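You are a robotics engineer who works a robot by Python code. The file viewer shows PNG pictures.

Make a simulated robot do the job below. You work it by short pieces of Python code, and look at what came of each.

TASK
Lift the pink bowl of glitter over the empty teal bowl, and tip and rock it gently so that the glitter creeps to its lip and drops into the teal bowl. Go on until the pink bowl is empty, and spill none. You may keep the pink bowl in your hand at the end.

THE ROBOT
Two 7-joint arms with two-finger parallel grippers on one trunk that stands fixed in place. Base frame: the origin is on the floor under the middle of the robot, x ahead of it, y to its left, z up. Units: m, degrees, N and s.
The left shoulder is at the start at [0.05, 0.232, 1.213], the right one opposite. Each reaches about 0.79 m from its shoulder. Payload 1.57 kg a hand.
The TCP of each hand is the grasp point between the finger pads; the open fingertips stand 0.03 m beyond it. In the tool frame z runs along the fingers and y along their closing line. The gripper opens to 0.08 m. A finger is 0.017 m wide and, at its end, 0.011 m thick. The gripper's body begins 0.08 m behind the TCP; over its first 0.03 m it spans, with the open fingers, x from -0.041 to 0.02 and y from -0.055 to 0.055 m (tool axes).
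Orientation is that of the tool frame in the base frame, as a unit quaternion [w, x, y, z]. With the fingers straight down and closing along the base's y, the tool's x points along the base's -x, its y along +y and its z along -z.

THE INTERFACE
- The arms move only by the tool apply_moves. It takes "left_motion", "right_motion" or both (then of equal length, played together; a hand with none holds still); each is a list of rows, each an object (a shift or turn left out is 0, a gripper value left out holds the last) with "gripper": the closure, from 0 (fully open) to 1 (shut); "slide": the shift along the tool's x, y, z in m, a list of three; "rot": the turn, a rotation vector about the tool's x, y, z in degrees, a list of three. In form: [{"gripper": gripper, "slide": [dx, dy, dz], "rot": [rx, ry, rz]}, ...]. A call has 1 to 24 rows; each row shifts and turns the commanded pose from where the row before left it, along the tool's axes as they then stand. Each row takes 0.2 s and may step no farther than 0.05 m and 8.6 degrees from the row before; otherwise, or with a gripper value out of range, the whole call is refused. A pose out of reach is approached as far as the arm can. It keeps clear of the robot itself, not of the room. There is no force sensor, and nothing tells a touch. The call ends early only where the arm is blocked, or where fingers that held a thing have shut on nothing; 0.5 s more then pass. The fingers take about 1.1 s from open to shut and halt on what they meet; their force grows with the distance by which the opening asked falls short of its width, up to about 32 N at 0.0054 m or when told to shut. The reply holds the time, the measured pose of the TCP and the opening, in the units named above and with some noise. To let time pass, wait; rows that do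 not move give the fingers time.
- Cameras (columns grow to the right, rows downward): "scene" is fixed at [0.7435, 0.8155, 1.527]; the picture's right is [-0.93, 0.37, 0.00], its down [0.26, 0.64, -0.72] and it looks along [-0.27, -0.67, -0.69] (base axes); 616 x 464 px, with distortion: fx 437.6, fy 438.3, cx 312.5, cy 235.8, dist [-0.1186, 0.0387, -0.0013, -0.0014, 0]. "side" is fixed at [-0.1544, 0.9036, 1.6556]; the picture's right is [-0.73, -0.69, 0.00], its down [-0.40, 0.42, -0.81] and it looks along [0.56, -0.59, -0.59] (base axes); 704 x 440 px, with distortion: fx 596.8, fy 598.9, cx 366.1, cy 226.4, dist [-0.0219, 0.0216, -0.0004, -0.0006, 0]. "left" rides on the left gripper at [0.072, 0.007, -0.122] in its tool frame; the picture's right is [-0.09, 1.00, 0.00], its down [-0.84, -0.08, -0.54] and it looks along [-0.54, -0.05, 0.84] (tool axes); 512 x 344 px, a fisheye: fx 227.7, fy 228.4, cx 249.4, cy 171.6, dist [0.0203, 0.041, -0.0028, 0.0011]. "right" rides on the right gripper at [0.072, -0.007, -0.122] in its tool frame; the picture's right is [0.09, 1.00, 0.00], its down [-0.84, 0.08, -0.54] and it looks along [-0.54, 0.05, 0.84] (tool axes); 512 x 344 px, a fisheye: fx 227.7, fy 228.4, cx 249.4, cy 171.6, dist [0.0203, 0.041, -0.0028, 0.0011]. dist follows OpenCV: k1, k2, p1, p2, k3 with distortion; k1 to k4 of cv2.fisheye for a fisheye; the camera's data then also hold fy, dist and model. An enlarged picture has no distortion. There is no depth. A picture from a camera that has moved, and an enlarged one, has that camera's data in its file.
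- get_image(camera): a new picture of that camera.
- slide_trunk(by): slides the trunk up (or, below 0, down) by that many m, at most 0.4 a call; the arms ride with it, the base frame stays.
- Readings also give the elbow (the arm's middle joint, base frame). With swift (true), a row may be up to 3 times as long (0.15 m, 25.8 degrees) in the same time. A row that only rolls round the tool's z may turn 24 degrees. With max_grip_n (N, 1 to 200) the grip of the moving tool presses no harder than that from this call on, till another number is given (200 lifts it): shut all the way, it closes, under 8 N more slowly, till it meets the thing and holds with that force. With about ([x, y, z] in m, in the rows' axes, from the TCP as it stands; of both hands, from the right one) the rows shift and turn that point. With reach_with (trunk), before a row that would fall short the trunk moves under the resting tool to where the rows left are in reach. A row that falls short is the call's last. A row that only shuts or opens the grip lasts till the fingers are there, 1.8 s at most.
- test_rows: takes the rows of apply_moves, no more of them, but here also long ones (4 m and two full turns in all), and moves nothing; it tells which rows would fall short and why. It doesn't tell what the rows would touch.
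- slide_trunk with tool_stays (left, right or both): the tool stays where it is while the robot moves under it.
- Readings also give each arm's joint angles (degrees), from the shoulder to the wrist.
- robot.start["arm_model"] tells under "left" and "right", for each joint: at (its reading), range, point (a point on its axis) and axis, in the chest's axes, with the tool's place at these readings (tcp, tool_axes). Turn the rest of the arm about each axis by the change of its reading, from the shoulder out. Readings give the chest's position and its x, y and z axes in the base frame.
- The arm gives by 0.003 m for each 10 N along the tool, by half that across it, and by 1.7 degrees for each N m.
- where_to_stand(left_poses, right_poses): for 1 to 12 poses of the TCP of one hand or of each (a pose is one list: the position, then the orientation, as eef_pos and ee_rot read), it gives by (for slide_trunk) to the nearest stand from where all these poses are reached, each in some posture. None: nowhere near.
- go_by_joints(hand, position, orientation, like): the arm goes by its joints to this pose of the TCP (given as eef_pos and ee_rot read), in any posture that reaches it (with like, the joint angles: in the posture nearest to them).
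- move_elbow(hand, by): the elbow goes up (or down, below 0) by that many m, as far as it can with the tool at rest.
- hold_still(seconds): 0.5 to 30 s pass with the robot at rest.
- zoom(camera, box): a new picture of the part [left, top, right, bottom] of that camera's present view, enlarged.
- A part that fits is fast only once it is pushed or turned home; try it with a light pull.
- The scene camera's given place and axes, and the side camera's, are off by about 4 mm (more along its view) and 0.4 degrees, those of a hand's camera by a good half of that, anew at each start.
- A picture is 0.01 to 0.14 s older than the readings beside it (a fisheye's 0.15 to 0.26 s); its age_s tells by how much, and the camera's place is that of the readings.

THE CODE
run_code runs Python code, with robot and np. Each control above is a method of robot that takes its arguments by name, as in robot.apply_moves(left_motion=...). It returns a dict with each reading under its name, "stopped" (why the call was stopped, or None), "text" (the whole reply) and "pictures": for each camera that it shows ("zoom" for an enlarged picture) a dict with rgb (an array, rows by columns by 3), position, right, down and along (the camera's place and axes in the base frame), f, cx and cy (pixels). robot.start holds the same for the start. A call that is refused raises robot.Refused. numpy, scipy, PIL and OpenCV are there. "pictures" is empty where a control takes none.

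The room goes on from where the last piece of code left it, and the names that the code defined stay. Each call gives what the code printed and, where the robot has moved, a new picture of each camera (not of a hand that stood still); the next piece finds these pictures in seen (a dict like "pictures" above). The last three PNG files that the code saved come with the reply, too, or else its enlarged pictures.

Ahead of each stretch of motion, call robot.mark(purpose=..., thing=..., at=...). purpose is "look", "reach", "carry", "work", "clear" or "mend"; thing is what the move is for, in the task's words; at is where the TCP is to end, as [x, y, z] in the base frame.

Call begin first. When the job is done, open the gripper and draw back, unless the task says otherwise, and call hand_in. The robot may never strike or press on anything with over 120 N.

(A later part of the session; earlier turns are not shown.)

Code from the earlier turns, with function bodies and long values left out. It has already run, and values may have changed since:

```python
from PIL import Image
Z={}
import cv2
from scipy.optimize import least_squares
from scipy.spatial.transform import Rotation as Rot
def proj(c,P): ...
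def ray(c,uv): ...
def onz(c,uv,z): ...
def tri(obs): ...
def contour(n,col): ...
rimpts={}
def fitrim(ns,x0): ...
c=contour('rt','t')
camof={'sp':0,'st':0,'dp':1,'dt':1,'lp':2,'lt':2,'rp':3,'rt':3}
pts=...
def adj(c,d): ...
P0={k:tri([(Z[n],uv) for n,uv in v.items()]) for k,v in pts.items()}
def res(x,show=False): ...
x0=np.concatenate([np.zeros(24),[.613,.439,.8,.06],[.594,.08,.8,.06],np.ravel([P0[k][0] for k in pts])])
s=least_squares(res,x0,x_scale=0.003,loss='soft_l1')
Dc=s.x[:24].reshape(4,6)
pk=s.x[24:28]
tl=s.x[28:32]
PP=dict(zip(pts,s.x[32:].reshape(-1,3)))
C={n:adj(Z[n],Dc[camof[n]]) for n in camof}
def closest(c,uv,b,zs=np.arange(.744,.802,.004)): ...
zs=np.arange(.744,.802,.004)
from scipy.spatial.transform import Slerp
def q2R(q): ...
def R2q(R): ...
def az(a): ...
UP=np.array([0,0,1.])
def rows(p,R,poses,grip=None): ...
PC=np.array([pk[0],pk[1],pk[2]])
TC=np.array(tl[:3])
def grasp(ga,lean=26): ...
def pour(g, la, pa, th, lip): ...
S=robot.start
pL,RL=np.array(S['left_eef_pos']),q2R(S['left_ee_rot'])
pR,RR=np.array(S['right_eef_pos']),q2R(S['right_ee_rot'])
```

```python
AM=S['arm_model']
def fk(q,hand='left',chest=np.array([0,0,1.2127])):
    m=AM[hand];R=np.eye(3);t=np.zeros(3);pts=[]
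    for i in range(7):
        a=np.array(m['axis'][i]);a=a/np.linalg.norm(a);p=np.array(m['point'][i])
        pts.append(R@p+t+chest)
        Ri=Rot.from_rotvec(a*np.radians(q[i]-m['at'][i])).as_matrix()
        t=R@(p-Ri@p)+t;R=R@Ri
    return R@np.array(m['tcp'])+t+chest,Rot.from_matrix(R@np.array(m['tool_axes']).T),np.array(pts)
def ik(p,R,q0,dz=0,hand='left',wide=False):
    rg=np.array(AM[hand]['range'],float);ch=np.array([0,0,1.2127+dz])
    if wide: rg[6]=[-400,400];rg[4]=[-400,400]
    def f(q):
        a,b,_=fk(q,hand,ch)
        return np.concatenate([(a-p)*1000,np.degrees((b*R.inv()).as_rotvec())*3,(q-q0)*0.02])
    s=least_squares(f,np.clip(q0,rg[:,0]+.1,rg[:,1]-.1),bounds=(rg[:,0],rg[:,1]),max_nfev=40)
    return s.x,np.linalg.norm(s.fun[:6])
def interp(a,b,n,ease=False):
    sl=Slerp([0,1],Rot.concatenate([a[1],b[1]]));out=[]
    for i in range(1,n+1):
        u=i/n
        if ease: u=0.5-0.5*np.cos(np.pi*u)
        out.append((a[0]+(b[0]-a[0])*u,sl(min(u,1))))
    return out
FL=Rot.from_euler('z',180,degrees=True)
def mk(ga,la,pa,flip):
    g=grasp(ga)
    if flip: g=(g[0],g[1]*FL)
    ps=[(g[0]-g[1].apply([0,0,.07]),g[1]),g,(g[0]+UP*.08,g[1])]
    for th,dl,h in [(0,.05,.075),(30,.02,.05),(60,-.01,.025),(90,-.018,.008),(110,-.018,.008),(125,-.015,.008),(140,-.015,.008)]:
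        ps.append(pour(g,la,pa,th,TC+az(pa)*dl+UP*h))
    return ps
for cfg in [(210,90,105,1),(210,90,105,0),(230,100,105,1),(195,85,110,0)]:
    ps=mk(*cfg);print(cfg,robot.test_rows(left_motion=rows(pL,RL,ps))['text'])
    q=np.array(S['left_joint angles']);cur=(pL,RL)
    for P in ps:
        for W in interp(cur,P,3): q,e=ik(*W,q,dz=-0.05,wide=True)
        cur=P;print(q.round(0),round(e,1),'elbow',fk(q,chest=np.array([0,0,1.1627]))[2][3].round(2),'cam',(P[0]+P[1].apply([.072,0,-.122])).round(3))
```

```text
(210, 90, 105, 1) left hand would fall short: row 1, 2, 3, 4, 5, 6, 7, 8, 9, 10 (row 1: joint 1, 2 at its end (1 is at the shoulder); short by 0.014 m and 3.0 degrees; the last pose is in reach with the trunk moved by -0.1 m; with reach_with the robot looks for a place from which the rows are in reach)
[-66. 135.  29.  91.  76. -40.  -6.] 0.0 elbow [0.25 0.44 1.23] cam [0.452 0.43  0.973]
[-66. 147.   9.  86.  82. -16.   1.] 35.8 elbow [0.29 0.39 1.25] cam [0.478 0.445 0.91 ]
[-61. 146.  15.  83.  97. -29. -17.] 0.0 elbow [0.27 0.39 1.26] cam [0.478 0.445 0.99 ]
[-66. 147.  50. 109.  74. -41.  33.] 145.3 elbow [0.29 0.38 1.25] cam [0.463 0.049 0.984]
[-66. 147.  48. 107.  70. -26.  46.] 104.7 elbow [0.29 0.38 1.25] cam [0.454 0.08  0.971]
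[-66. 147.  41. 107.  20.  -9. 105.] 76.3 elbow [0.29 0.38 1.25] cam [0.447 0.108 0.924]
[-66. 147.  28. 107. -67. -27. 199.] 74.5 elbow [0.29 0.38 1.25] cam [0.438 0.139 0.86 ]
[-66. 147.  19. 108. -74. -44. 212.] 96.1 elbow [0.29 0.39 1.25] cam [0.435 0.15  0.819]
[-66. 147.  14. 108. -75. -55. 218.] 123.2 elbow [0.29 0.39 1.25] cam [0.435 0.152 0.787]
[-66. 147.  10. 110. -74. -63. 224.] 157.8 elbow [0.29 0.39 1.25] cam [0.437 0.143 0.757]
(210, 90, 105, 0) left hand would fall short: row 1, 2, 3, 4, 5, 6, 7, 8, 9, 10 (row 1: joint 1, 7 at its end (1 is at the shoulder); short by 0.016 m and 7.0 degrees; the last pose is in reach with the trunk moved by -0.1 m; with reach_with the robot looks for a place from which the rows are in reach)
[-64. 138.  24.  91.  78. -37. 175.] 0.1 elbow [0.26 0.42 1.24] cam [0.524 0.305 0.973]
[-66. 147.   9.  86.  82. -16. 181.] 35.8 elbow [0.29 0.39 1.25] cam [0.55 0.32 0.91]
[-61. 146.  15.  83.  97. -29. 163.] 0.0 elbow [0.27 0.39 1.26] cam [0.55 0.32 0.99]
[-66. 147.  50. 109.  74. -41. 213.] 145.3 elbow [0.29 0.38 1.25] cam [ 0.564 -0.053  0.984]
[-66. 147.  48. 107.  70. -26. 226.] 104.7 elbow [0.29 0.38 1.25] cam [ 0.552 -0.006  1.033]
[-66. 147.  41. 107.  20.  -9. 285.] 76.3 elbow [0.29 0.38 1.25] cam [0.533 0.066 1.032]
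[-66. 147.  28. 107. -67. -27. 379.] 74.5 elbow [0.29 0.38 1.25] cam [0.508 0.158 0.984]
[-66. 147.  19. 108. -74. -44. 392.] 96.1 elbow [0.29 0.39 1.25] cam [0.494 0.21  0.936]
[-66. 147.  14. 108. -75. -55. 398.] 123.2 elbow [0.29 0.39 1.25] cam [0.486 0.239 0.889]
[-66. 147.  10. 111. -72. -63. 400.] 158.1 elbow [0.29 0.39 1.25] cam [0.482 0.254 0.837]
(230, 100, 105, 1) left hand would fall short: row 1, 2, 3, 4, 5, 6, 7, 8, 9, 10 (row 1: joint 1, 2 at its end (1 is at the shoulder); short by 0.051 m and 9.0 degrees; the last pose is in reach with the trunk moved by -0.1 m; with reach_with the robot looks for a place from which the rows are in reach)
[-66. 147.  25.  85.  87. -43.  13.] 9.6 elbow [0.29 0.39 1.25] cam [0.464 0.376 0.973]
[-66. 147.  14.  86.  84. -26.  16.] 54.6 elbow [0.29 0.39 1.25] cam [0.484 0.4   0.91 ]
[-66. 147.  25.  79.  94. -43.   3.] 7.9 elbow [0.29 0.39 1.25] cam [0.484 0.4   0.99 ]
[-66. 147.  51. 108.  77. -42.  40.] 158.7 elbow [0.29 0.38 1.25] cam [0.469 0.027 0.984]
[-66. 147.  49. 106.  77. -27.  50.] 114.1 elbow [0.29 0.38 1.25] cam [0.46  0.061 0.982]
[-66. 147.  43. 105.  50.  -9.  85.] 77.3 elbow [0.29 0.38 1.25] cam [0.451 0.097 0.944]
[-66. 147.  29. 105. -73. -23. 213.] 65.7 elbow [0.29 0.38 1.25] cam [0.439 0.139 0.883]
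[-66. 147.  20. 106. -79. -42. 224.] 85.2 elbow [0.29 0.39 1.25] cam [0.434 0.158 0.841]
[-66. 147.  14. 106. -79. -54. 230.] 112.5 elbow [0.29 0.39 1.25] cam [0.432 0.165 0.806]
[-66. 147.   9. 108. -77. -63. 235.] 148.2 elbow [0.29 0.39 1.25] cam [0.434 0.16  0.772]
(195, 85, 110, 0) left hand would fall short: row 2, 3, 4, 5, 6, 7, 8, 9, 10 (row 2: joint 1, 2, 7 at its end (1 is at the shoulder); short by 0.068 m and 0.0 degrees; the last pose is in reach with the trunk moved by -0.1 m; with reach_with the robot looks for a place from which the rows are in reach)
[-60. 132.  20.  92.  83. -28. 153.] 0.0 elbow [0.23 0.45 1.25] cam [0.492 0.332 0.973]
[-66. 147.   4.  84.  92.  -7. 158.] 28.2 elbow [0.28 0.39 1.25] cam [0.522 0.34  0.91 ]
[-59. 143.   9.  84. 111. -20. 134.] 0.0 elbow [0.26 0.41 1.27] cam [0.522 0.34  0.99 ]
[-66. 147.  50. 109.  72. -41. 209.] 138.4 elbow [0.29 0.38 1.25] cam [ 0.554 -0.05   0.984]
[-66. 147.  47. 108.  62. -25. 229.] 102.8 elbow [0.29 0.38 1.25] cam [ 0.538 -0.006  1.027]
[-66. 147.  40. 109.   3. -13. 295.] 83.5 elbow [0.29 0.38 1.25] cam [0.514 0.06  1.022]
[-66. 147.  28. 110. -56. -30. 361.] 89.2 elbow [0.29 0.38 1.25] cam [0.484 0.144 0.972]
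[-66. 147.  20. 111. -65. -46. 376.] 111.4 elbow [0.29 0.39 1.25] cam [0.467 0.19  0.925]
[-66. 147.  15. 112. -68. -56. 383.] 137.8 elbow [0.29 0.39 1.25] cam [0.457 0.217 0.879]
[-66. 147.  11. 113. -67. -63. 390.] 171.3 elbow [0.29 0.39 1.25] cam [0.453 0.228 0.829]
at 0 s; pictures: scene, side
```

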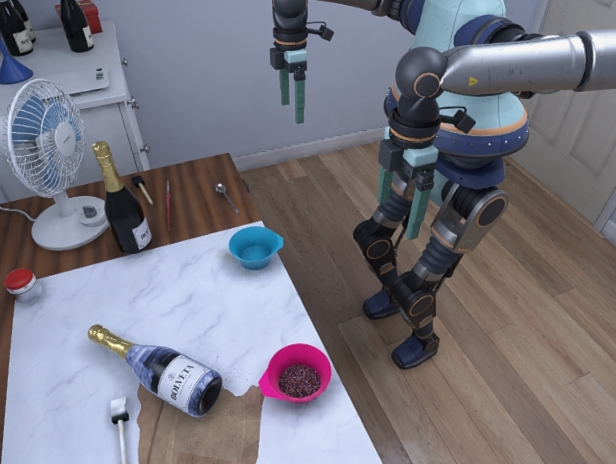

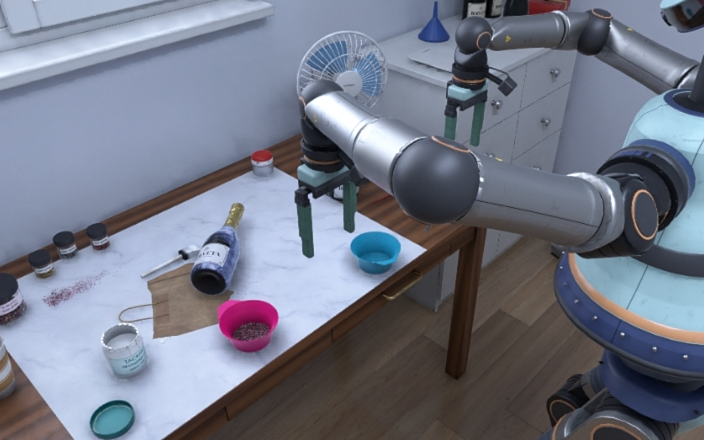

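```python
def sols(P,dz,n=25):
    rng=np.random.default_rng(0);out=[]
    for w in [(90,60),(-90,60),(90,-60),(-90,-60),(0,60),(0,-60)]:
      for j7 in (-100,100):
        q,e=ik(*P,np.array([45,25,-35,75,w[0],w[1],j7.__float__()]),dz)
        for _ in range(2):
            q0=q.copy();q0[:4]=[45,25,-35,75];q,e=ik(*P,q0,dz)
        if e<1 and all(np.abs(q-o).max()>40 for o in out): out.append(q)
    return out
for cfg in [(210,90,105,0),(210,90,105,1)]:
    ps=mk(*cfg);print(cfg)
    for dz in (0,):
      for q in sols(ps[0],dz):
        cur=ps[0];print('--',dz)
        for P in ps:
            for W in interp(cur,P,3): q,e=ik(*W,q,dz=dz)
            cur=P;print(q.round(0),round(e,1),'elbow',fk(q,chest=np.array([0,0,1.2127+dz]))[2][3].round(2))
```

```text
(210, 90, 105, 0)
-- 0
[ 29.  -2.  25.  86. 164.  86. -87.] 0.0 elbow [0.21 0.23 0.96]
[ 32.   0.  28.  68. 164.  71. -86.] 0.0 elbow [0.22 0.24 0.97]
[ 36.   0.  26.  79. 163.  85. -88.] 0.0 elbow [0.24 0.24 0.98]
[ 41. -23. -20.  56. 152.  94. -19.] 0.0 elbow [0.24 0.11 1.02]
[ 29. -23. -10.  79. 164.  85. -24.] 7.8 elbow [0.2  0.11 0.99]
[ 15. -23. -13.  92. 164.  66. -11.] 67.4 elbow [0.14 0.11 0.96]
[ 40.  37. -69.  83. 163.  -8.  95.] 0.0 elbow [0.22 0.39 1.03]
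[ 22.  27. -42.  69. 164. -36.  84.] 0.0 elbow [0.16 0.35 0.97]
[ 20.  17. -31.  51. 164. -59.  82.] 0.0 elbow [0.17 0.31 0.95]
[ 34.   4. -22.   8. 164. -91.  78.] 4.5 elbow [0.23 0.24 0.98]
-- 0
[  33.   45.  -34.   86. -147.   78.  -39.] 0.0 elbow [0.18 0.43 1.04]
[  35.   38.  -36.   68. -150.   66.  -44.] 0.0 elbow [0.2  0.4  1.03]
[  39.   43.  -34.   79. -146.   78.  -43.] 0.0 elbow [0.2  0.42 1.05]
[  56.   -6.  -62.   56. -161.   96.    4.] 0.0 elbow [0.3  0.19 1.06]
[  46.    7.  -50.   79. -154.   82.    9.] 0.0 elbow [0.27 0.25 1.02]
[  32.   15.  -38.   89. -142.   55.    4.] 0.0 elbow [0.21 0.3  0.98]
[ 17.  16. -23.  83. -96.  36. -39.] 0.0 elbow [0.15 0.31 0.95]
[ 13.   6.  -5.  69. -68.  52. -71.] 0.0 elbow [0.13 0.26 0.93]
[ 17.   2.   3.  51. -55.  68. -84.] 0.0 elbow [0.15 0.24 0.94]
[  34.    1.    9.    8.  -47.   92. -100.] 4.5 elbow [0.23 0.24 0.98]
-- 0
[ 32.  44. -32.  86.  32. -79. 141.] 0.0 elbow [0.18 0.43 1.04]
[ 35.  38. -35.  68.  29. -66. 136.] 0.0 elbow [0.2  0.4  1.02]
[ 38.  42. -33.  79.  33. -79. 136.] 0.0 elbow [0.2  0.42 1.05]
[ 47. -13. -40.  56.  -5. -98. 172.] 0.0 elbow [0.27 0.15 1.03]
[ 35.  -7. -28.  79.   6. -86. 171.] 0.0 elbow [0.23 0.19 0.99]
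[ 23.  -3. -15.  89.  27. -67. 163.] 0.0 elbow [0.18 0.21 0.95]
[ 13.  -2.  -0.  83.  67. -55. 135.] 0.0 elbow [0.13 0.22 0.93]
[ 13.  -6.  12.  69.  93. -63. 112.] 0.0 elbow [0.14 0.21 0.93]
[ 18.  -6.  20.  51. 107. -76.  99.] 0.0 elbow [0.16 0.21 0.94]
[ 34.   0.  26.   8. 115. -94.  81.] 4.5 elbow [0.23 0.24 0.98]
(210, 90, 105, 1)
-- 0
[ 29.  -2.  25.  86. 164.  86.  93.] 0.0 elbow [0.21 0.23 0.96]
[ 32.   0.  28.  68. 164.  71.  94.] 0.0 elbow [0.22 0.24 0.97]
[ 36.   0.  26.  79. 163.  85.  92.] 0.0 elbow [0.24 0.24 0.98]
[ 41. -23. -20.  56. 152.  94. 161.] 0.0 elbow [0.24 0.11 1.02]
[ 29. -23. -10.  79. 164.  85. 156.] 7.8 elbow [0.2  0.11 0.99]
[ 15. -23. -13.  92. 164.  66. 169.] 67.4 elbow [0.14 0.11 0.96]
[  1. -23. -12.  99. 164.  41. 172.] 128.9 elbow [0.08 0.11 0.94]
[ -5. -23. -10.  98. 164.  22. 172.] 175.6 elbow [0.05 0.11 0.94]
[ -7. -23.  -7.  91. 164.   3. 172.] 212.0 elbow [0.04 0.11 0.94]
[ 31. -14.   6.   2. 164. -85. 172.] 234.1 elbow [0.22 0.16 0.98]
-- 0
[  33.   45.  -33.   86. -148.   78.  141.] 0.0 elbow [0.18 0.43 1.04]
[  35.   38.  -36.   68. -150.   66.  136.] 0.0 elbow [0.2  0.4  1.03]
[  39.   43.  -33.   79. -146.   78.  136.] 0.0 elbow [0.2  0.42 1.05]
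[  55.   -8.  -52.   52. -164.   96.  172.] 23.9 elbow [0.3  0.18 1.06]
[  39.   -2.  -32.   78. -164.   85.  172.] 12.7 elbow [0.25 0.21 0.99]
[  24.    0.  -19.   89. -151.   65.  167.] 0.0 elbow [0.18 0.23 0.95]
[  13.    1.   -4.   83. -110.   52.  136.] 0.0 elbow [0.14 0.23 0.93]
[ 13.  -4.   9.  69. -84.  61. 112.] 0.0 elbow [0.13 0.22 0.93]
[ 18.  -5.  17.  51. -70.  74.  99.] 0.0 elbow [0.16 0.21 0.94]
[ 34.   0.  23.   8. -62.  93.  81.] 4.4 elbow [0.23 0.24 0.98]
-- 0
[ 32.  44. -32.  86.  31. -79. -40.] 0.0 elbow [0.18 0.43 1.03]
[ 34.  37. -34.  68.  29. -67. -45.] 0.0 elbow [0.2  0.4  1.02]
[ 38.  42. -32.  79.  33. -79. -44.] 0.0 elbow [0.2  0.42 1.04]
[ 55.  -7. -59.  56.  16. -97.   3.] 0.0 elbow [0.29 0.18 1.05]
[ 44.   5. -46.  79.  23. -83.   6.] 0.0 elbow [0.27 0.24 1.01]
[ 30.  13. -35.  89.  37. -57.   1.] 0.0 elbow [0.21 0.29 0.97]
[ 16.  14. -20.  83.  82. -38. -39.] 0.0 elbow [0.15 0.3  0.94]
[ 12.   5.  -3.  69. 109. -53. -70.] 0.0 elbow [0.13 0.25 0.93]
[ 17.   1.   5.  51. 122. -69. -84.] 0.0 elbow [0.15 0.24 0.94]
[  34.    1.   12.    8.  130.  -93. -100.] 4.4 elbow [0.23 0.24 0.98]
at 0 s; pictures: none, as the robot has not moved
```

```python
GA,LA,PA=210,90,105
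g=grasp(GA);g=(g[0],g[1]*FL)
pre=(g[0]-g[1].apply([0,0,.12]),g[1])
q0=np.array(S['left_joint angles'])
for seed in ([32,44,-32,86,31,-79,-40],[45,52,-50,90,38,-79,-35]):
    qp,e=ik(*pre,np.array(seed,float));print(qp,e,pre[0],g[0])
    for u in np.linspace(0,1,9):
        p,R,pt=fk(q0+(qp-q0)*u);print(p.round(3),R.apply([0,0,1]).round(2),pt[3].round(2))
print(robot.test_rows(right_motion=rows(pR,RR,[(pR+[-.03,-.22,0],RR)]))['text'])
```

```text
[ 31.9317  47.1979 -29.5524  96.4167  34.1712 -87.1345 -36.6542] 0.002023234837849838 [0.5152 0.3831 0.9078] [0.5607 0.4094 0.8   ]
[0.418 0.386 1.097] [-0.  0. -1.] [0.15 0.48 1.34]
[0.407 0.455 1.085] [ 0.07  0.06 -1.  ] [0.11 0.5  1.31]
[0.393 0.505 1.059] [ 0.1   0.1  -0.99] [0.09 0.52 1.27]
[0.383 0.534 1.023] [ 0.12  0.13 -0.98] [0.07 0.53 1.23]
[0.384 0.541 0.982] [ 0.14  0.15 -0.98] [0.07 0.52 1.18]
[0.399 0.527 0.943] [ 0.16  0.16 -0.97] [0.08 0.52 1.14]
[0.428 0.494 0.914] [ 0.21  0.18 -0.96] [0.1 0.5 1.1]
[0.469 0.445 0.901] [ 0.28  0.2  -0.94] [0.14 0.47 1.07]
[0.515 0.383 0.908] [ 0.38  0.22 -0.9 ] [0.17 0.44 1.05]
[ 42.0721  55.2737 -47.0062  96.4168  42.4399 -80.5698 -28.3168] 0.0020746004956165185 [0.5152 0.3831 0.9078] [0.5607 0.4094 0.8   ]
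[0.418 0.386 1.097] [-0.  0. -1.] [0.15 0.48 1.34]
[0.406 0.455 1.085] [ 0.06  0.06 -1.  ] [0.11 0.5  1.31]
[0.39  0.505 1.059] [ 0.09  0.1  -0.99] [0.09 0.52 1.28]
[0.38  0.533 1.022] [ 0.11  0.13 -0.99] [0.07 0.52 1.24]
[0.382 0.538 0.981] [ 0.13  0.14 -0.98] [0.07 0.53 1.2 ]
[0.398 0.522 0.943] [ 0.15  0.15 -0.98] [0.08 0.52 1.16]
[0.428 0.489 0.915] [ 0.2   0.17 -0.97] [0.11 0.51 1.13]
[0.469 0.442 0.902] [ 0.27  0.19 -0.94] [0.14 0.49 1.1 ]
[0.515 0.383 0.908] [ 0.38  0.22 -0.9 ] [0.18 0.47 1.09]
every row is in reach
at 0 s; pictures: scene, side
```

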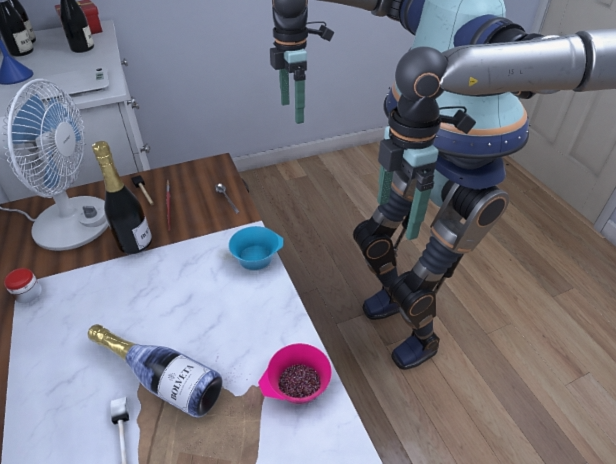

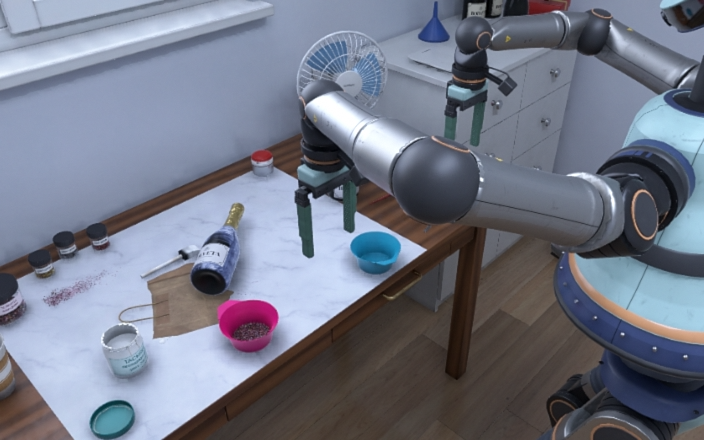

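```python
REF={}
for name,cam,box in [('s1','scene',[190,195,320,305]),('d1','side',[315,205,445,305]),('s2','scene',[200,270,370,420])]:
    REF[name]=(cam,box,robot.zoom(camera=cam,box=box)['pictures']['zoom'])
robot.mark(purpose='reach',thing='pink bowl of glitter',at=g[0].tolist())
r=robot.go_by_joints(hand='left',position=pre[0].tolist(),orientation=R2q(pre[1]),like=[38,52,-40,96,39,-83,-32])
print(r['text'])
z=robot.zoom(camera='left',box=[130,40,400,240])['pictures']['zoom'];Z['l2']=z
def circ(c,r,n=90): return np.array([c+r*az(a) for a in np.linspace(0,360,n)])
def draw(z,Ps,name):
    im=z['rgb'].copy()
    for P in Ps:
        for u in proj(z,P): cv2.circle(im,(int(round(u[0])),int(round(u[1]))),1,(255,255,0),-1)
    Image.fromarray(im).save(name)
draw(z,[circ(PC,.059)],'l2.png')
```

```text
t: 2.9
left_eef_pos: [0.5152, 0.3828, 0.908]
left_ee_rot: [0.112, 0.487, 0.843, 0.196]
left_grip_width: 0.0802
left_joint angles: [37.0, 51.7, -38.8, 96.4, 38.5, -83.8, -31.8]
left_elbow: [0.1779, 0.4577, 1.069]
right_eef_pos: [0.4465, -0.0171, 1.0903]
right_ee_rot: [0.0, 0.001, 1.0, -0.001]
right_grip_width: 0.0799
right_joint angles: [101.7, 12.7, -88.8, 83.1, -79.1, 95.0, -109.1]
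right_elbow: [0.3369, -0.2775, 1.2711]
trunk travel left (down, up): [-0.381, 0.062]
chest position: [0.0005, 0.0004, 1.2126]
chest axes: [[1.0, 0.0, -0.0001], [0.0, 1.0, 0.0], [0.0001, 0.0, 1.0]]
at 3 s; pictures: scene, left, side, l2.png
```

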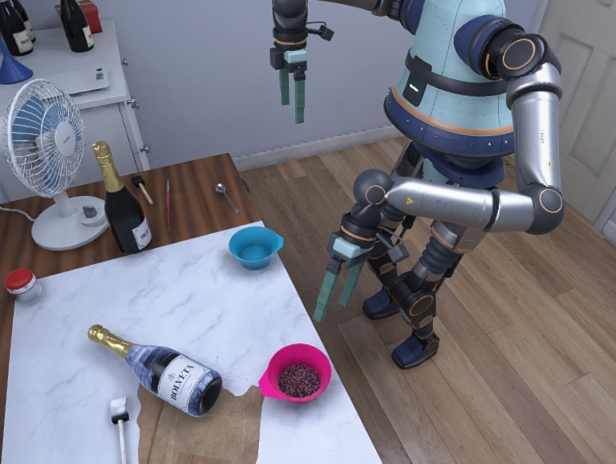

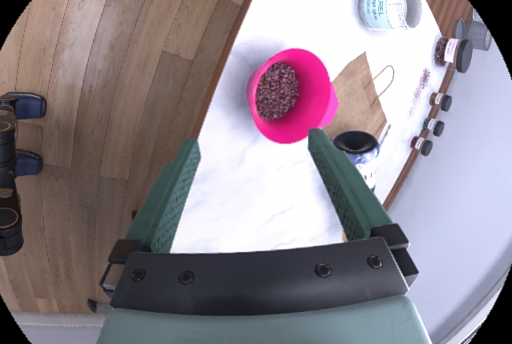

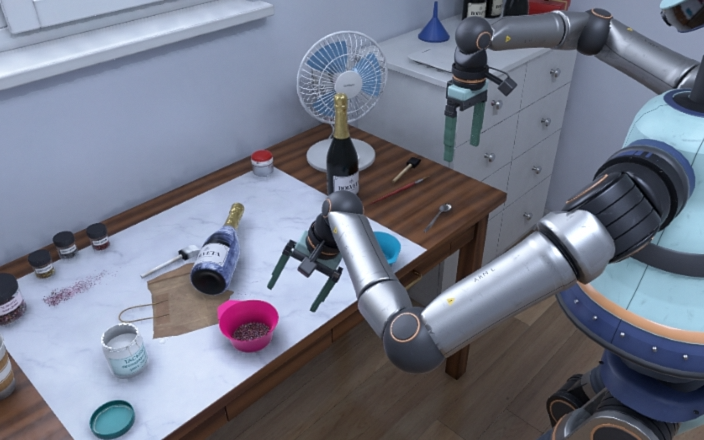

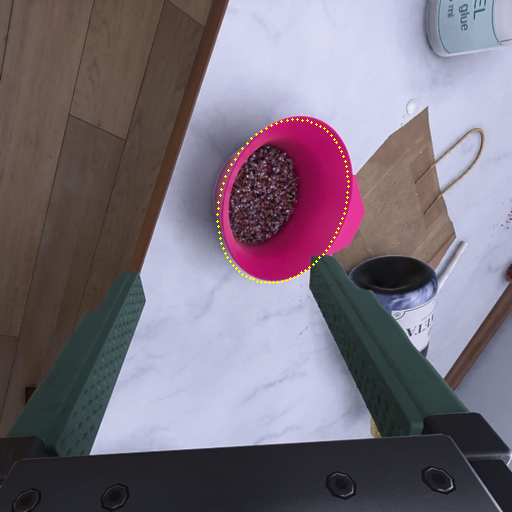

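```python
def toolcorr(z,Rt):
    d=np.concatenate([Rt.apply(RL.inv().apply(Dc[2][:3])),Rt.apply(RL.inv().apply(Dc[2][3:]))]);return adj(z,d)
cur=(np.array(r['left_eef_pos']),q2R(r['left_ee_rot']))
zc=toolcorr(Z['l2'],cur[1])
tips=np.array([cur[0]+cur[1].apply([x,y,.03]) for x in(-.0085,.0085) for y in(-.04,.04)])
print(proj(Z['l2'],tips),proj(zc,tips))
draw(zc,[circ(PC,.059),tips],'l2.png')
Image.open('l2.png').resize((1024,1024)).save('l2.png')
ps=mk(GA,LA,PA,1)
print(robot.test_rows(left_motion=rows(*pre,ps[1:]))['text'])
```

```text
[[143.4636 303.1192]
 [303.2954 290.1472]
 [135.9663 272.2275]
 [304.7425 257.7281]] [[151.7198 302.7387]
 [312.3756 289.4905]
 [144.5986 271.6968]
 [314.2708 256.8713]]
left hand would fall short: row 3, 4, 5, 9 (row 3: the arm would meet the other arm; short by 0.085 m and 4.0 degrees; the last pose is in reach with the trunk moved by -0.1 m; with reach_with the robot looks for a place from which the rows are in reach)
at 3 s; pictures: scene, side, l2.png
```

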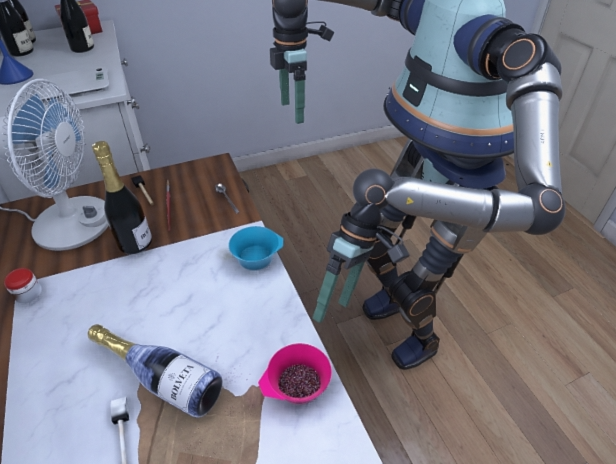

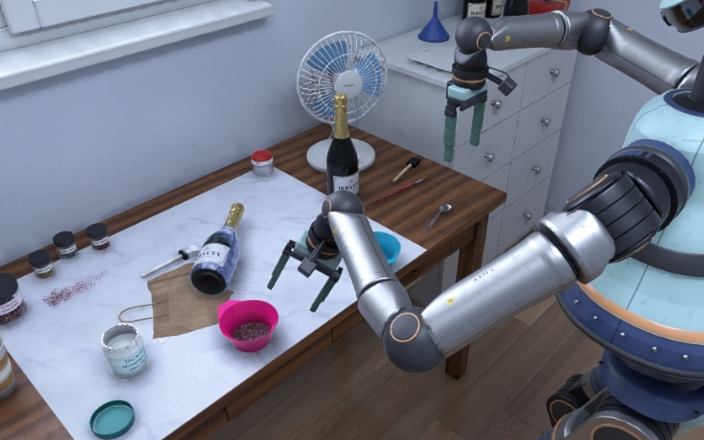

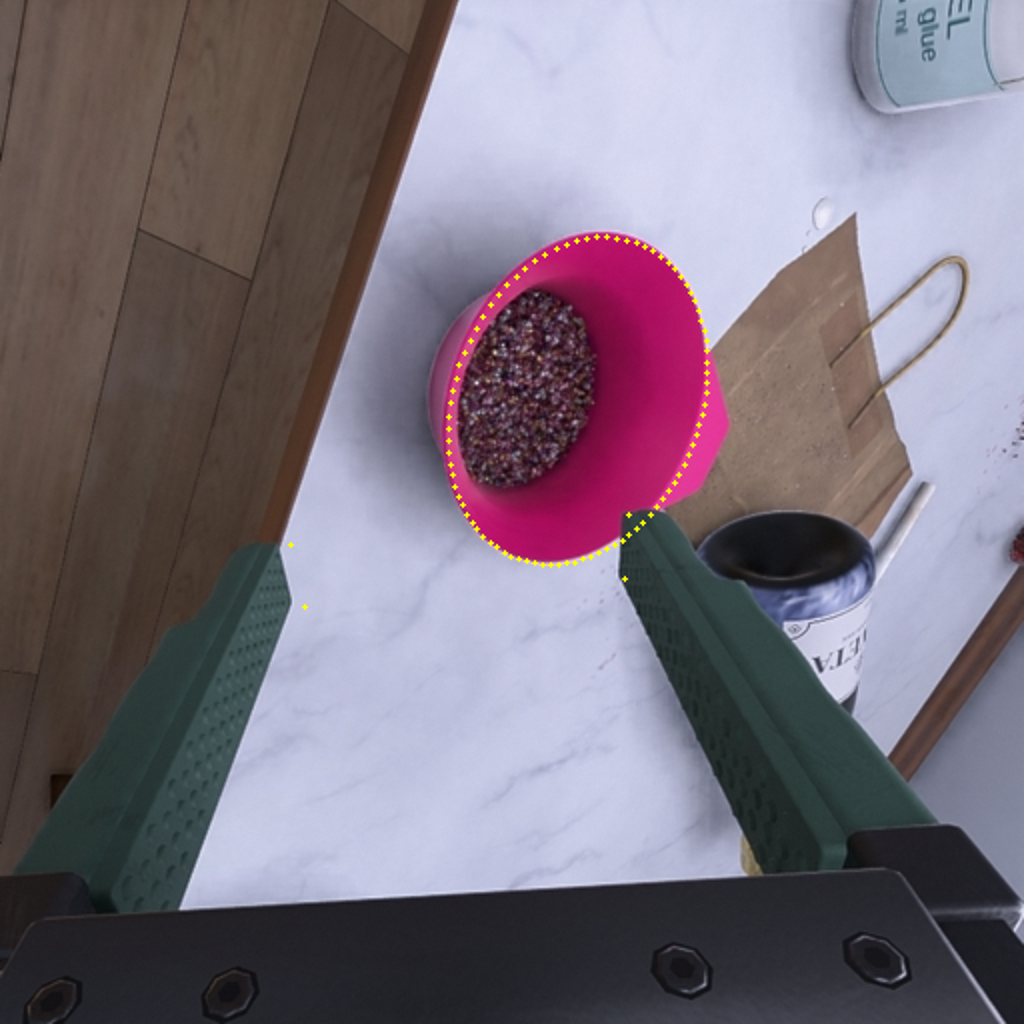

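```python
robot.mark(purpose='reach',thing='pink bowl of glitter',at=g[0].tolist())
Rp=(pR+[-.03,-.22,0],RR)
r=robot.apply_moves(left_motion=rows(*pre,interp(pre,g,8,True),grip=0.62),right_motion=rows(pR,RR,interp((pR,RR),Rp,8,True)))
print(r['text']);cmd=g
print(robot.test_rows(left_motion=rows(*g,ps[2:]))['text'])
for n,cam,box in [('a','scene',[250,310,370,420]),('b','side',[200,270,310,365])]:
    Image.fromarray(robot.zoom(camera=cam,box=box)['pictures']['zoom']['rgb']).save(n+'.png')
```

```text
t: 5.0
left_eef_pos: [0.563, 0.4088, 0.7989]
left_ee_rot: [0.112, 0.487, 0.845, 0.193]
left_grip_width: 0.0303
left_joint angles: [38.2, 40.3, -42.7, 67.2, 33.8, -64.3, -41.2]
left_elbow: [0.2072, 0.4105, 1.038]
right_eef_pos: [0.4174, -0.237, 1.0899]
right_ee_rot: [0.0, 0.001, 1.0, 0.0]
right_grip_width: 0.0799
right_joint angles: [101.9, 52.9, -88.1, 106.9, -79.7, 98.7, -125.2]
right_elbow: [0.2392, -0.4562, 1.2515]
left joints allow a turn about the tool's z of: [150.0, -260.0]
right joints allow a turn about the tool's z of: [300.0, -40.0]
trunk travel left (down, up): [-0.381, 0.062]
chest position: [0.0004, 0.0005, 1.2128]
chest axes: [[1.0, -0.0001, 0.0], [0.0001, 1.0, -0.0001], [0.0, 0.0001, 1.0]]
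left hand would fall short: row 8 (row 8: the arm is stretched; short by 0.004 m and 2.0 degrees; the last pose is in reach with the trunk moved by -0.1 m; with reach_with the robot looks for a place from which the rows are in reach)
at 5 s; pictures: scene, right, left, side, a.png, b.png
```

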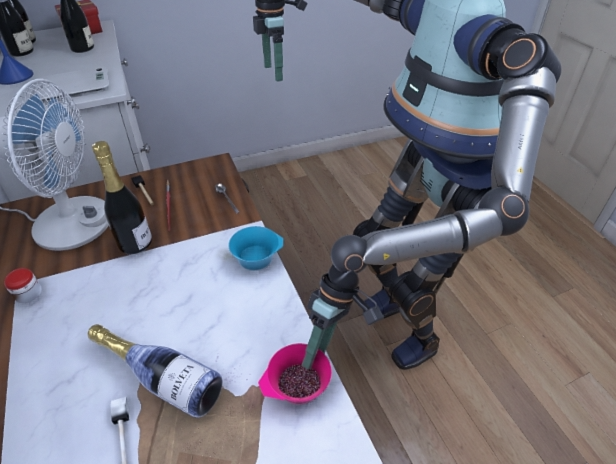

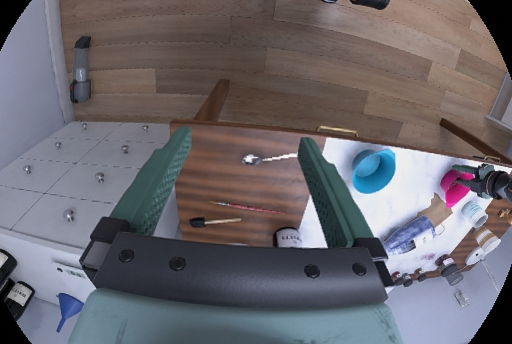

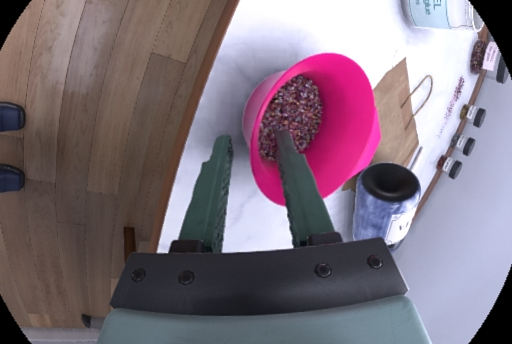

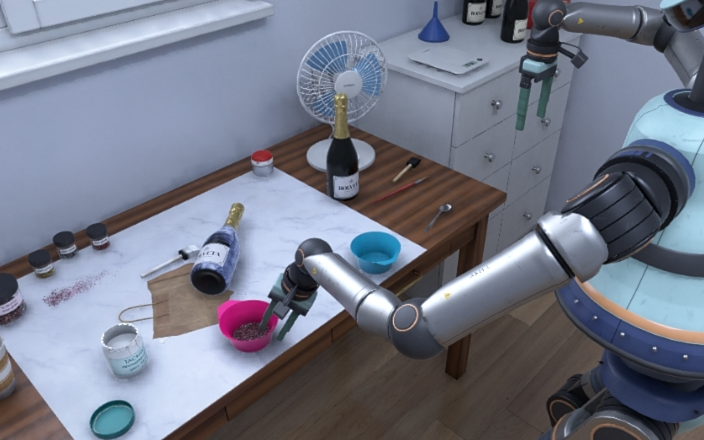

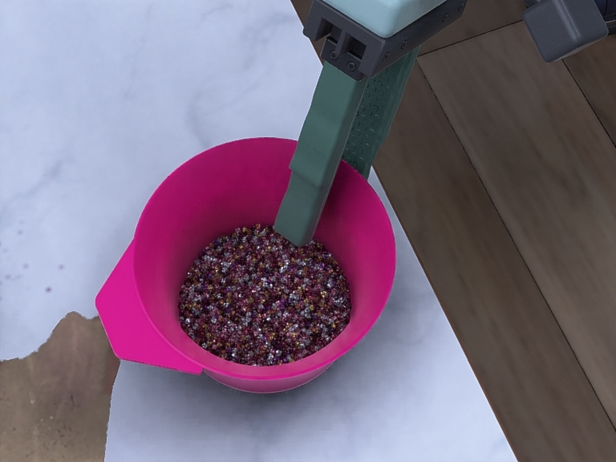

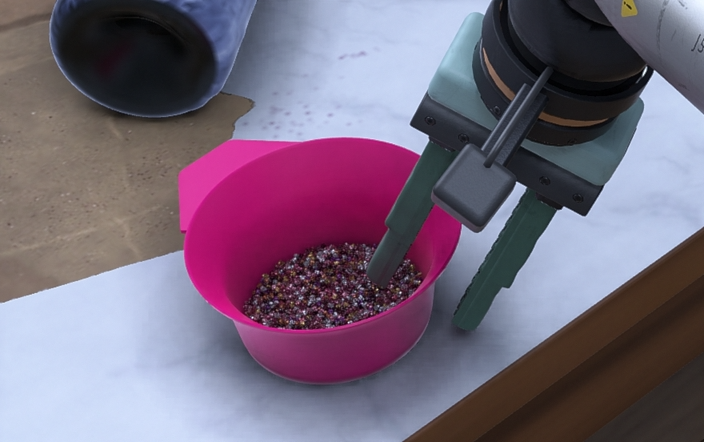

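```python
r=robot.apply_moves(left_motion=[{'gripper':1.0}],max_grip_n=22)
print(r['text'])
def meas(r): return (np.array(r['left_eef_pos']),q2R(r['left_ee_rot']))
for n,cam,box in [('a','scene',[250,310,370,420]),('b','side',[200,270,310,365])]:
    z=robot.zoom(camera=cam,box=box)['pictures']['zoom'];Z[n]=z
    draw(adj(z,Dc[0 if cam=='scene' else 1]),[circ(PC,.059)],n+'.png')
```

```text
t: 6.1
left_eef_pos: [0.5615, 0.4085, 0.7996]
left_ee_rot: [0.112, 0.487, 0.845, 0.193]
left_grip_width: 0.0076
left_joint angles: [38.0, 40.4, -42.6, 67.4, 33.9, -64.3, -41.1]
left_elbow: [0.2046, 0.414, 1.0363]
right_eef_pos: [0.4174, -0.2369, 1.09]
right_ee_rot: [0.0, 0.001, 1.0, -0.001]
right_grip_width: 0.0799
right_joint angles: [102.0, 52.9, -88.1, 106.8, -79.7, 98.7, -125.2]
right_elbow: [0.2392, -0.4562, 1.2515]
left joints allow a turn about the tool's z of: [150.0, -260.0]
trunk travel left (down, up): [-0.381, 0.062]
chest position: [0.0004, 0.0004, 1.2128]
chest axes: [[1.0, 0.0, 0.0], [0.0, 1.0, 0.0], [0.0, 0.0, 1.0]]
at 6 s; pictures: scene, left, side, a.png, b.png
```

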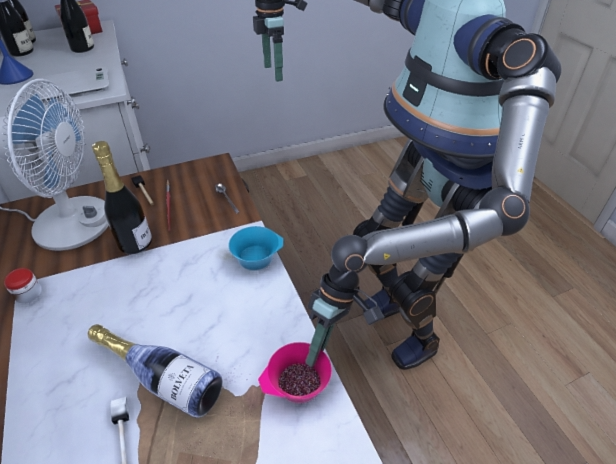

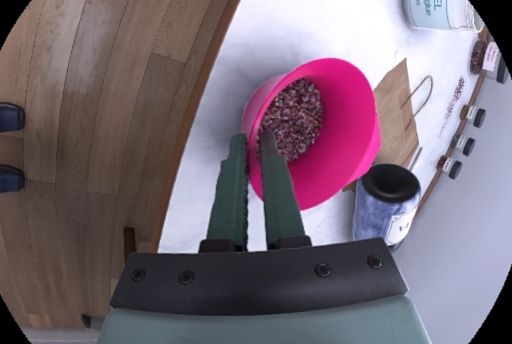

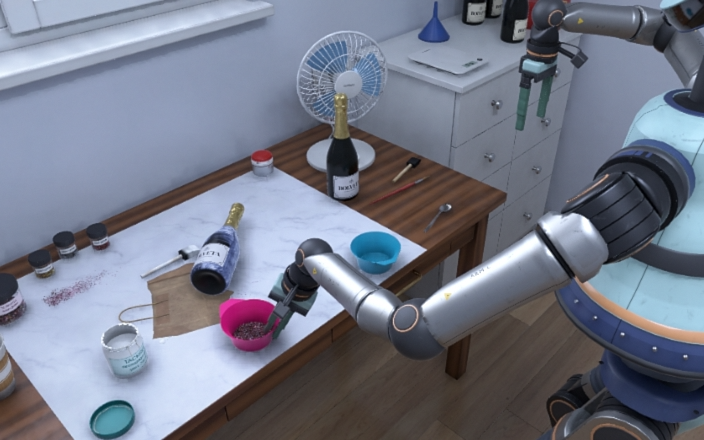

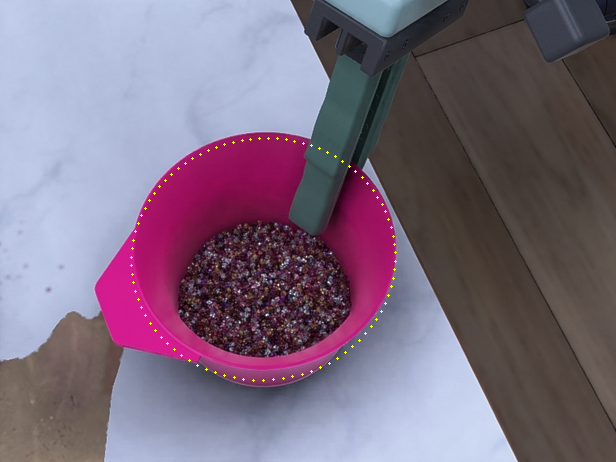

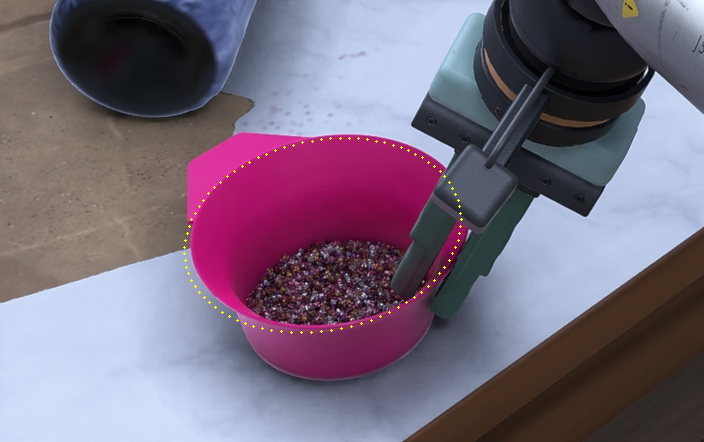

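```python
over=pour(g,LA,PA,0,TC+az(PA)*0.059+UP*.075)
robot.mark(purpose='carry',thing='pink bowl of glitter',at=over[0].tolist())
lift=(g[0]+np.array([-.003,-.015,.07]),g[1])
r=robot.apply_moves(left_motion=rows(*cmd,interp(cmd,lift,6,True)));cmd=lift
print(r['text'],lift[0])
for n,cam,box in [('a','scene',[240,295,360,405]),('b','side',[190,250,300,345]),('c','left',[225,40,395,220])]:
    z=robot.zoom(camera=cam,box=box)['pictures']['zoom'];Z[n]=z
    Image.fromarray(z['rgb']).save(n+'.png')
```

```text
t: 7.8
left_eef_pos: [0.5576, 0.3957, 0.8694]
left_ee_rot: [0.112, 0.487, 0.845, 0.193]
left_grip_width: 0.0073
left_joint angles: [40.4, 44.6, -40.6, 80.1, 36.1, -76.2, -38.3]
left_elbow: [0.2009, 0.4312, 1.0585]
right_eef_pos: [0.4174, -0.237, 1.0899]
right_ee_rot: [0.0, 0.001, 1.0, -0.001]
right_grip_width: 0.0799
right_joint angles: [102.0, 52.9, -88.1, 106.8, -79.7, 98.7, -125.2]
right_elbow: [0.2392, -0.4562, 1.2515]
left joints allow a turn about the tool's z of: [150.0, -260.0]
trunk travel left (down, up): [-0.381, 0.062]
chest position: [0.0004, 0.0004, 1.2128]
chest axes: [[1.0, 0.0, 0.0], [0.0, 1.0, 0.0], [0.0, 0.0, 1.0]] [0.5577 0.3944 0.87  ]
at 8 s; pictures: scene, left, side, a.png, b.png, c.png
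```

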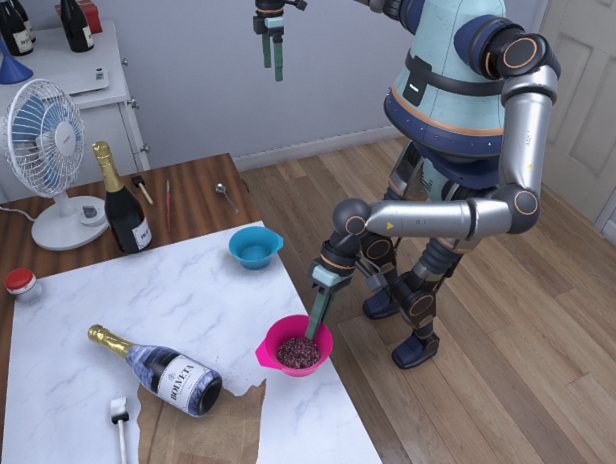

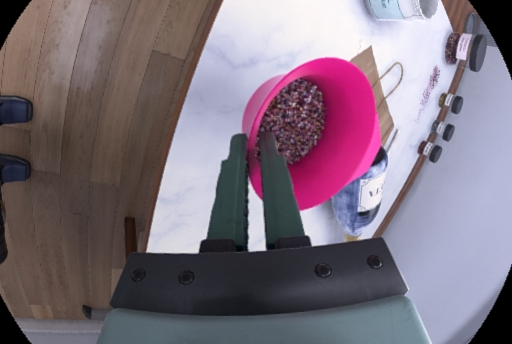

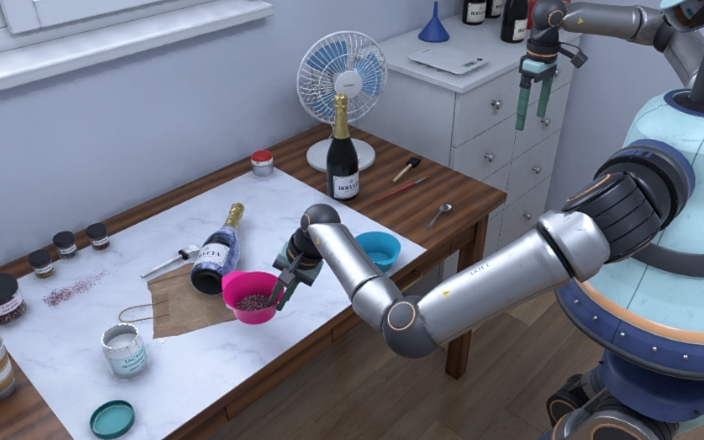

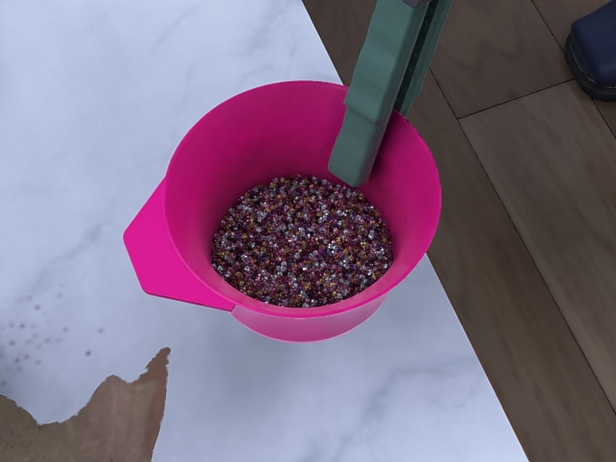

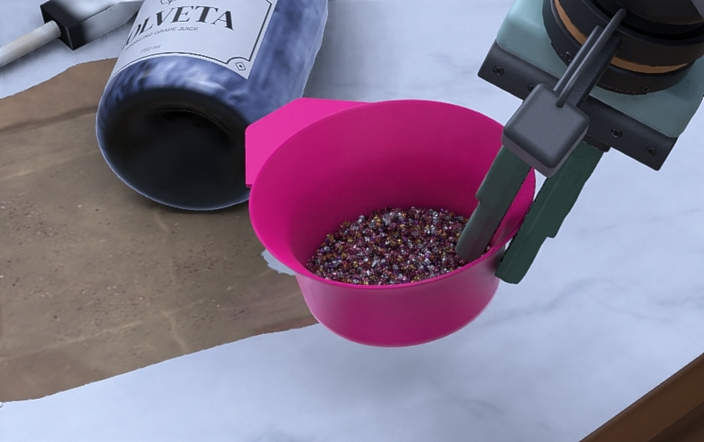

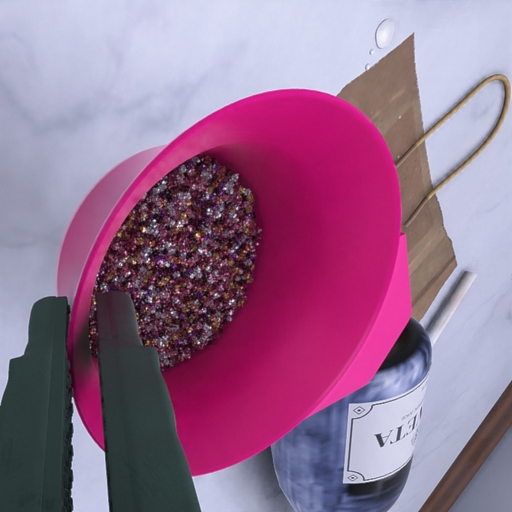

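```python
cur=meas(r)
CA={'a':adj(Z['a'],Dc[0]),'b':adj(Z['b'],Dc[1]),'c':toolcorr(Z['c'],cur[1])}
c=contour('a','p'); ra=c[((c[:,0]<335)&(c[:,1]<165))|((c[:,0]>415)&(c[:,1]>135)&(c[:,1]<270))][::8]; ra=np.vstack([ra,[[297,318.5]]*3])
c=contour('b','p'); rb=c[((c[:,0]>385)&(c[:,0]<495)&(c[:,1]<120))|((c[:,0]<285)&(c[:,1]>200)&(c[:,1]<270))][::6]
tab=[tri([(CA['a'],a),(CA['b'],b)]) for a,b in [((123,236),(303,98)),((143,292),(246,128)),((232,310),(246,184))]];print(tab)
def f(x):
    n=np.array([x[3],x[4],1]);n/=np.linalg.norm(n);out=[]
    for k,uv in (('a',ra),('b',rb)):
        d=ray(CA[k],uv);o=CA[k]['position'];P=o+d*(((x[:3]-o)@n)/(d@n))[:,None]
        out.append(np.linalg.norm(P-x[:3],axis=1)-.0591)
    out.append([2*(t[0]-x[:3])@n for t in tab])
    return np.concatenate(out)
s=least_squares(f,[.607,.423,.87,0,0]);print(s.x,s.fun.std())
n=np.array([s.x[3],s.x[4],1]);n/=np.linalg.norm(n)
ax=np.cross(n,UP);Rl=Rot.from_rotvec(ax/np.linalg.norm(ax)*np.arcsin(np.linalg.norm(ax)))
g2=(PC+Rl.apply(cur[0]-s.x[:3]),Rl*cur[1])   # tool pose relative to a level bowl at PC
print(g2[0],np.degrees(Rl.magnitude()))
prof=[(.059,0),(.053,-.009),(.0485,-.02),(.046,-.028),(.0443,-.036),(.043,-.044),(.041,-.052)]
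BP=np.vstack([circ(PC+UP*h,rr,72) for rr,h in prof]+[[PP['A'],PP['B'],PP['C']]])
BPt=g2[1].inv().apply(BP-g2[0])
HP=np.array([[x,y,z] for x in(-.041,.02) for y in(-.055,0,.055) for z in(-.08,-.11,-.15)]+[[x,y,z] for x in(.055,.095) for y in(-.015,.03) for z in(-.105,-.15)]+[[x,y,z] for x in(-.01,.01) for y in(-.018,.018) for z in(.03,0,-.04)])
TPt=np.vstack([circ(TC+UP*h,rr,120) for rr,h in prof]+[[PP['D'],PP['E'],(PP['D']+PP['E'])/2]])
from scipy.spatial import cKDTree
kt=cKDTree(TPt)
from scipy.interpolate import PchipInterpolator as PI
DL=PI([0,30,60,80,95,110,135],[.059,.028,-.004,-.014,-.015,-.014,-.010])
HH=PI([0,30,60,80,95,110,135],[.072,.055,.026,.011,.006,.005,.005])
def PO(th,roll=0): return pour(g2,LA+roll,PA,th,TC+az(PA)*DL(th)+UP*HH(th))
for th in [0,15,30,45,60,70,80,90,100,110,120,130]:
    p,R=PO(th);B=p+R.apply(BPt);H=p+R.apply(HP)
    print(th,p,'bowl',kt.query(B)[0].min().round(4),B[:,2].min().round(3),'hand',kt.query(H)[0].min().round(3),H[H[:,2].argmin()].round(3))
print(robot.test_rows(left_motion=rows(*cmd,[PO(t) for t in [0,20,40,60,80,100,115,130]]))['text'])
```

```text
[(array([0.68  , 0.4113, 0.8699]), [np.float64(0.0006), np.float64(0.0006)]), (array([0.6802, 0.4406, 0.8714]), [np.float64(0.0001), np.float64(0.0001)]), (array([0.6495, 0.4622, 0.8721]), [np.float64(0.0001), np.float64(0.0001)])]
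[ 0.6065  0.421   0.8671 -0.0537 -0.0123] 0.006274806459266433
[0.5615 0.4127 0.8052] 3.151603209402579
0 [0.5488 0.0478 0.8768] bowl 0.0269 0.82 hand 0.042 [0.552 0.038 0.842]
15 [0.5517 0.037  0.8913] bowl 0.0313 0.819 hand 0.058 [0.543 0.032 0.856]
30 [0.5533 0.0313 0.9013] bowl 0.0314 0.819 hand 0.071 [0.547 0.018 0.868]
45 [0.554  0.0284 0.9038] bowl 0.0238 0.817 hand 0.074 [0.572 0.035 0.873]
60 [0.5531 0.032  0.9012] bowl 0.0156 0.815 hand 0.071 [0.573 0.031 0.871]
70 [0.5512 0.039  0.8981] bowl 0.0176 0.816 hand 0.07 [0.462 0.148 0.866]
80 [0.5484 0.0495 0.8945] bowl 0.0192 0.811 hand 0.069 [0.461 0.151 0.84 ]
90 [0.5448 0.0628 0.8909] bowl 0.0231 0.807 hand 0.07 [0.46  0.154 0.817]
100 [0.541  0.0769 0.8872] bowl 0.0253 0.805 hand 0.063 [0.46  0.154 0.795]
110 [0.5372 0.0912 0.882 ] bowl 0.0247 0.805 hand 0.056 [0.436 0.188 0.769]
120 [0.5335 0.1048 0.875 ] bowl 0.0241 0.805 hand 0.05 [0.438 0.181 0.743]
130 [0.5301 0.1176 0.8658] bowl 0.0229 0.805 hand 0.041 [0.441 0.17  0.719]
every row is in reach
at 8 s; pictures: scene, side
```

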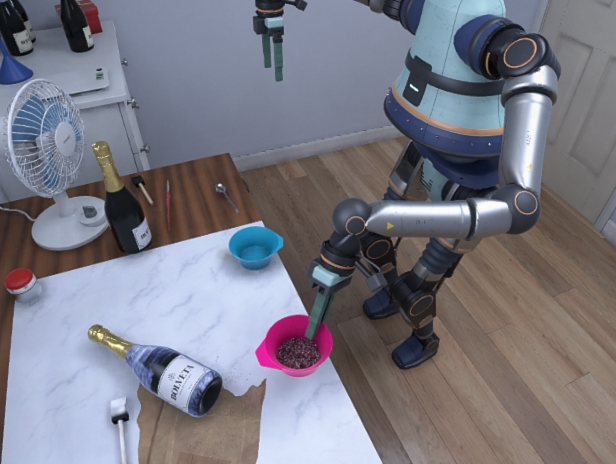

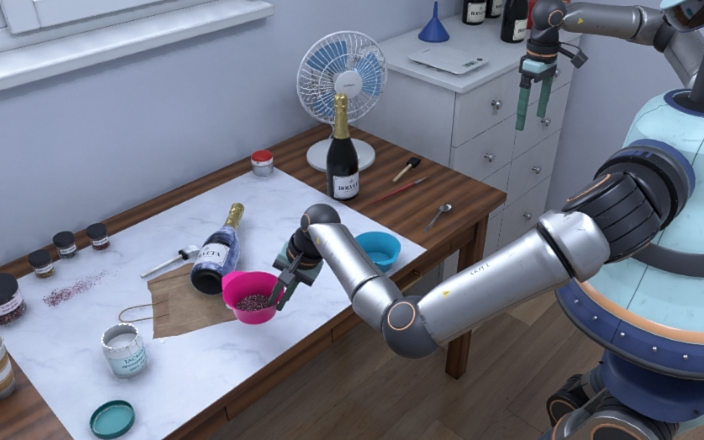

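```python
s=least_squares(f,[.607,.423,.87,0,0],loss='cauchy',f_scale=.0004);print(s.x,np.median(np.abs(s.fun)),(np.abs(s.fun)>.002).sum(),len(s.fun))
n=np.array([s.x[3],s.x[4],1]);n/=np.linalg.norm(n)
ax=np.cross(n,UP);Rl=Rot.from_rotvec(ax/np.linalg.norm(ax)*np.arcsin(np.linalg.norm(ax)))
g2=(PC+Rl.apply(cur[0]-s.x[:3]),Rl*cur[1]);print(g2[0],np.degrees(Rl.magnitude()))
BPt=g2[1].inv().apply(BP-g2[0])
for k in 'abc':
    B=cur[0]+cur[1].apply(BPt);draw(CA[k],[B[:72],B[-75:]],k+'.png')
for th in [0,15,30,45,60,70,80,90,100,110,120,130]:
    p,R=PO(th);B=p+R.apply(BPt);H=p+R.apply(HP)
    print(th,p,'bowl',kt.query(B)[0].min().round(4),B[:,2].min().round(3),'hand',kt.query(H)[0].min().round(3),H[H[:,2].argmin()].round(3))
```

```text
[ 0.6037  0.4211  0.8707 -0.0072 -0.0249] 0.00014638994652529935 4 77
[0.564  0.4125 0.7997] 1.486860023690448
0 [0.5513 0.0483 0.8713] bowl 0.0269 0.82 hand 0.037 [0.542 0.052 0.836]
15 [0.5546 0.0361 0.886 ] bowl 0.0313 0.819 hand 0.052 [0.548 0.031 0.851]
30 [0.5565 0.0291 0.8966] bowl 0.0314 0.819 hand 0.067 [0.552 0.015 0.863]
45 [0.5575 0.0251 0.9001] bowl 0.0238 0.817 hand 0.07 [0.576 0.032 0.87 ]
60 [0.5568 0.0279 0.8986] bowl 0.0156 0.815 hand 0.069 [0.578 0.027 0.869]
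70 [0.555  0.0346 0.8964] bowl 0.0176 0.816 hand 0.069 [0.462 0.14  0.862]
80 [0.5522 0.0448 0.8937] bowl 0.0192 0.811 hand 0.069 [0.461 0.142 0.838]
90 [0.5487 0.0582 0.8911] bowl 0.0231 0.807 hand 0.07 [0.46  0.144 0.815]
100 [0.5449 0.0724 0.8883] bowl 0.0253 0.805 hand 0.06 [0.46  0.144 0.795]
110 [0.541  0.0869 0.8841] bowl 0.0247 0.805 hand 0.052 [0.434 0.178 0.771]
120 [0.5372 0.101  0.8779] bowl 0.0241 0.805 hand 0.049 [0.436 0.171 0.747]
130 [0.5336 0.1143 0.8695] bowl 0.0229 0.805 hand 0.041 [0.439 0.161 0.724]
at 8 s; pictures: a.png, b.png, c.png
```

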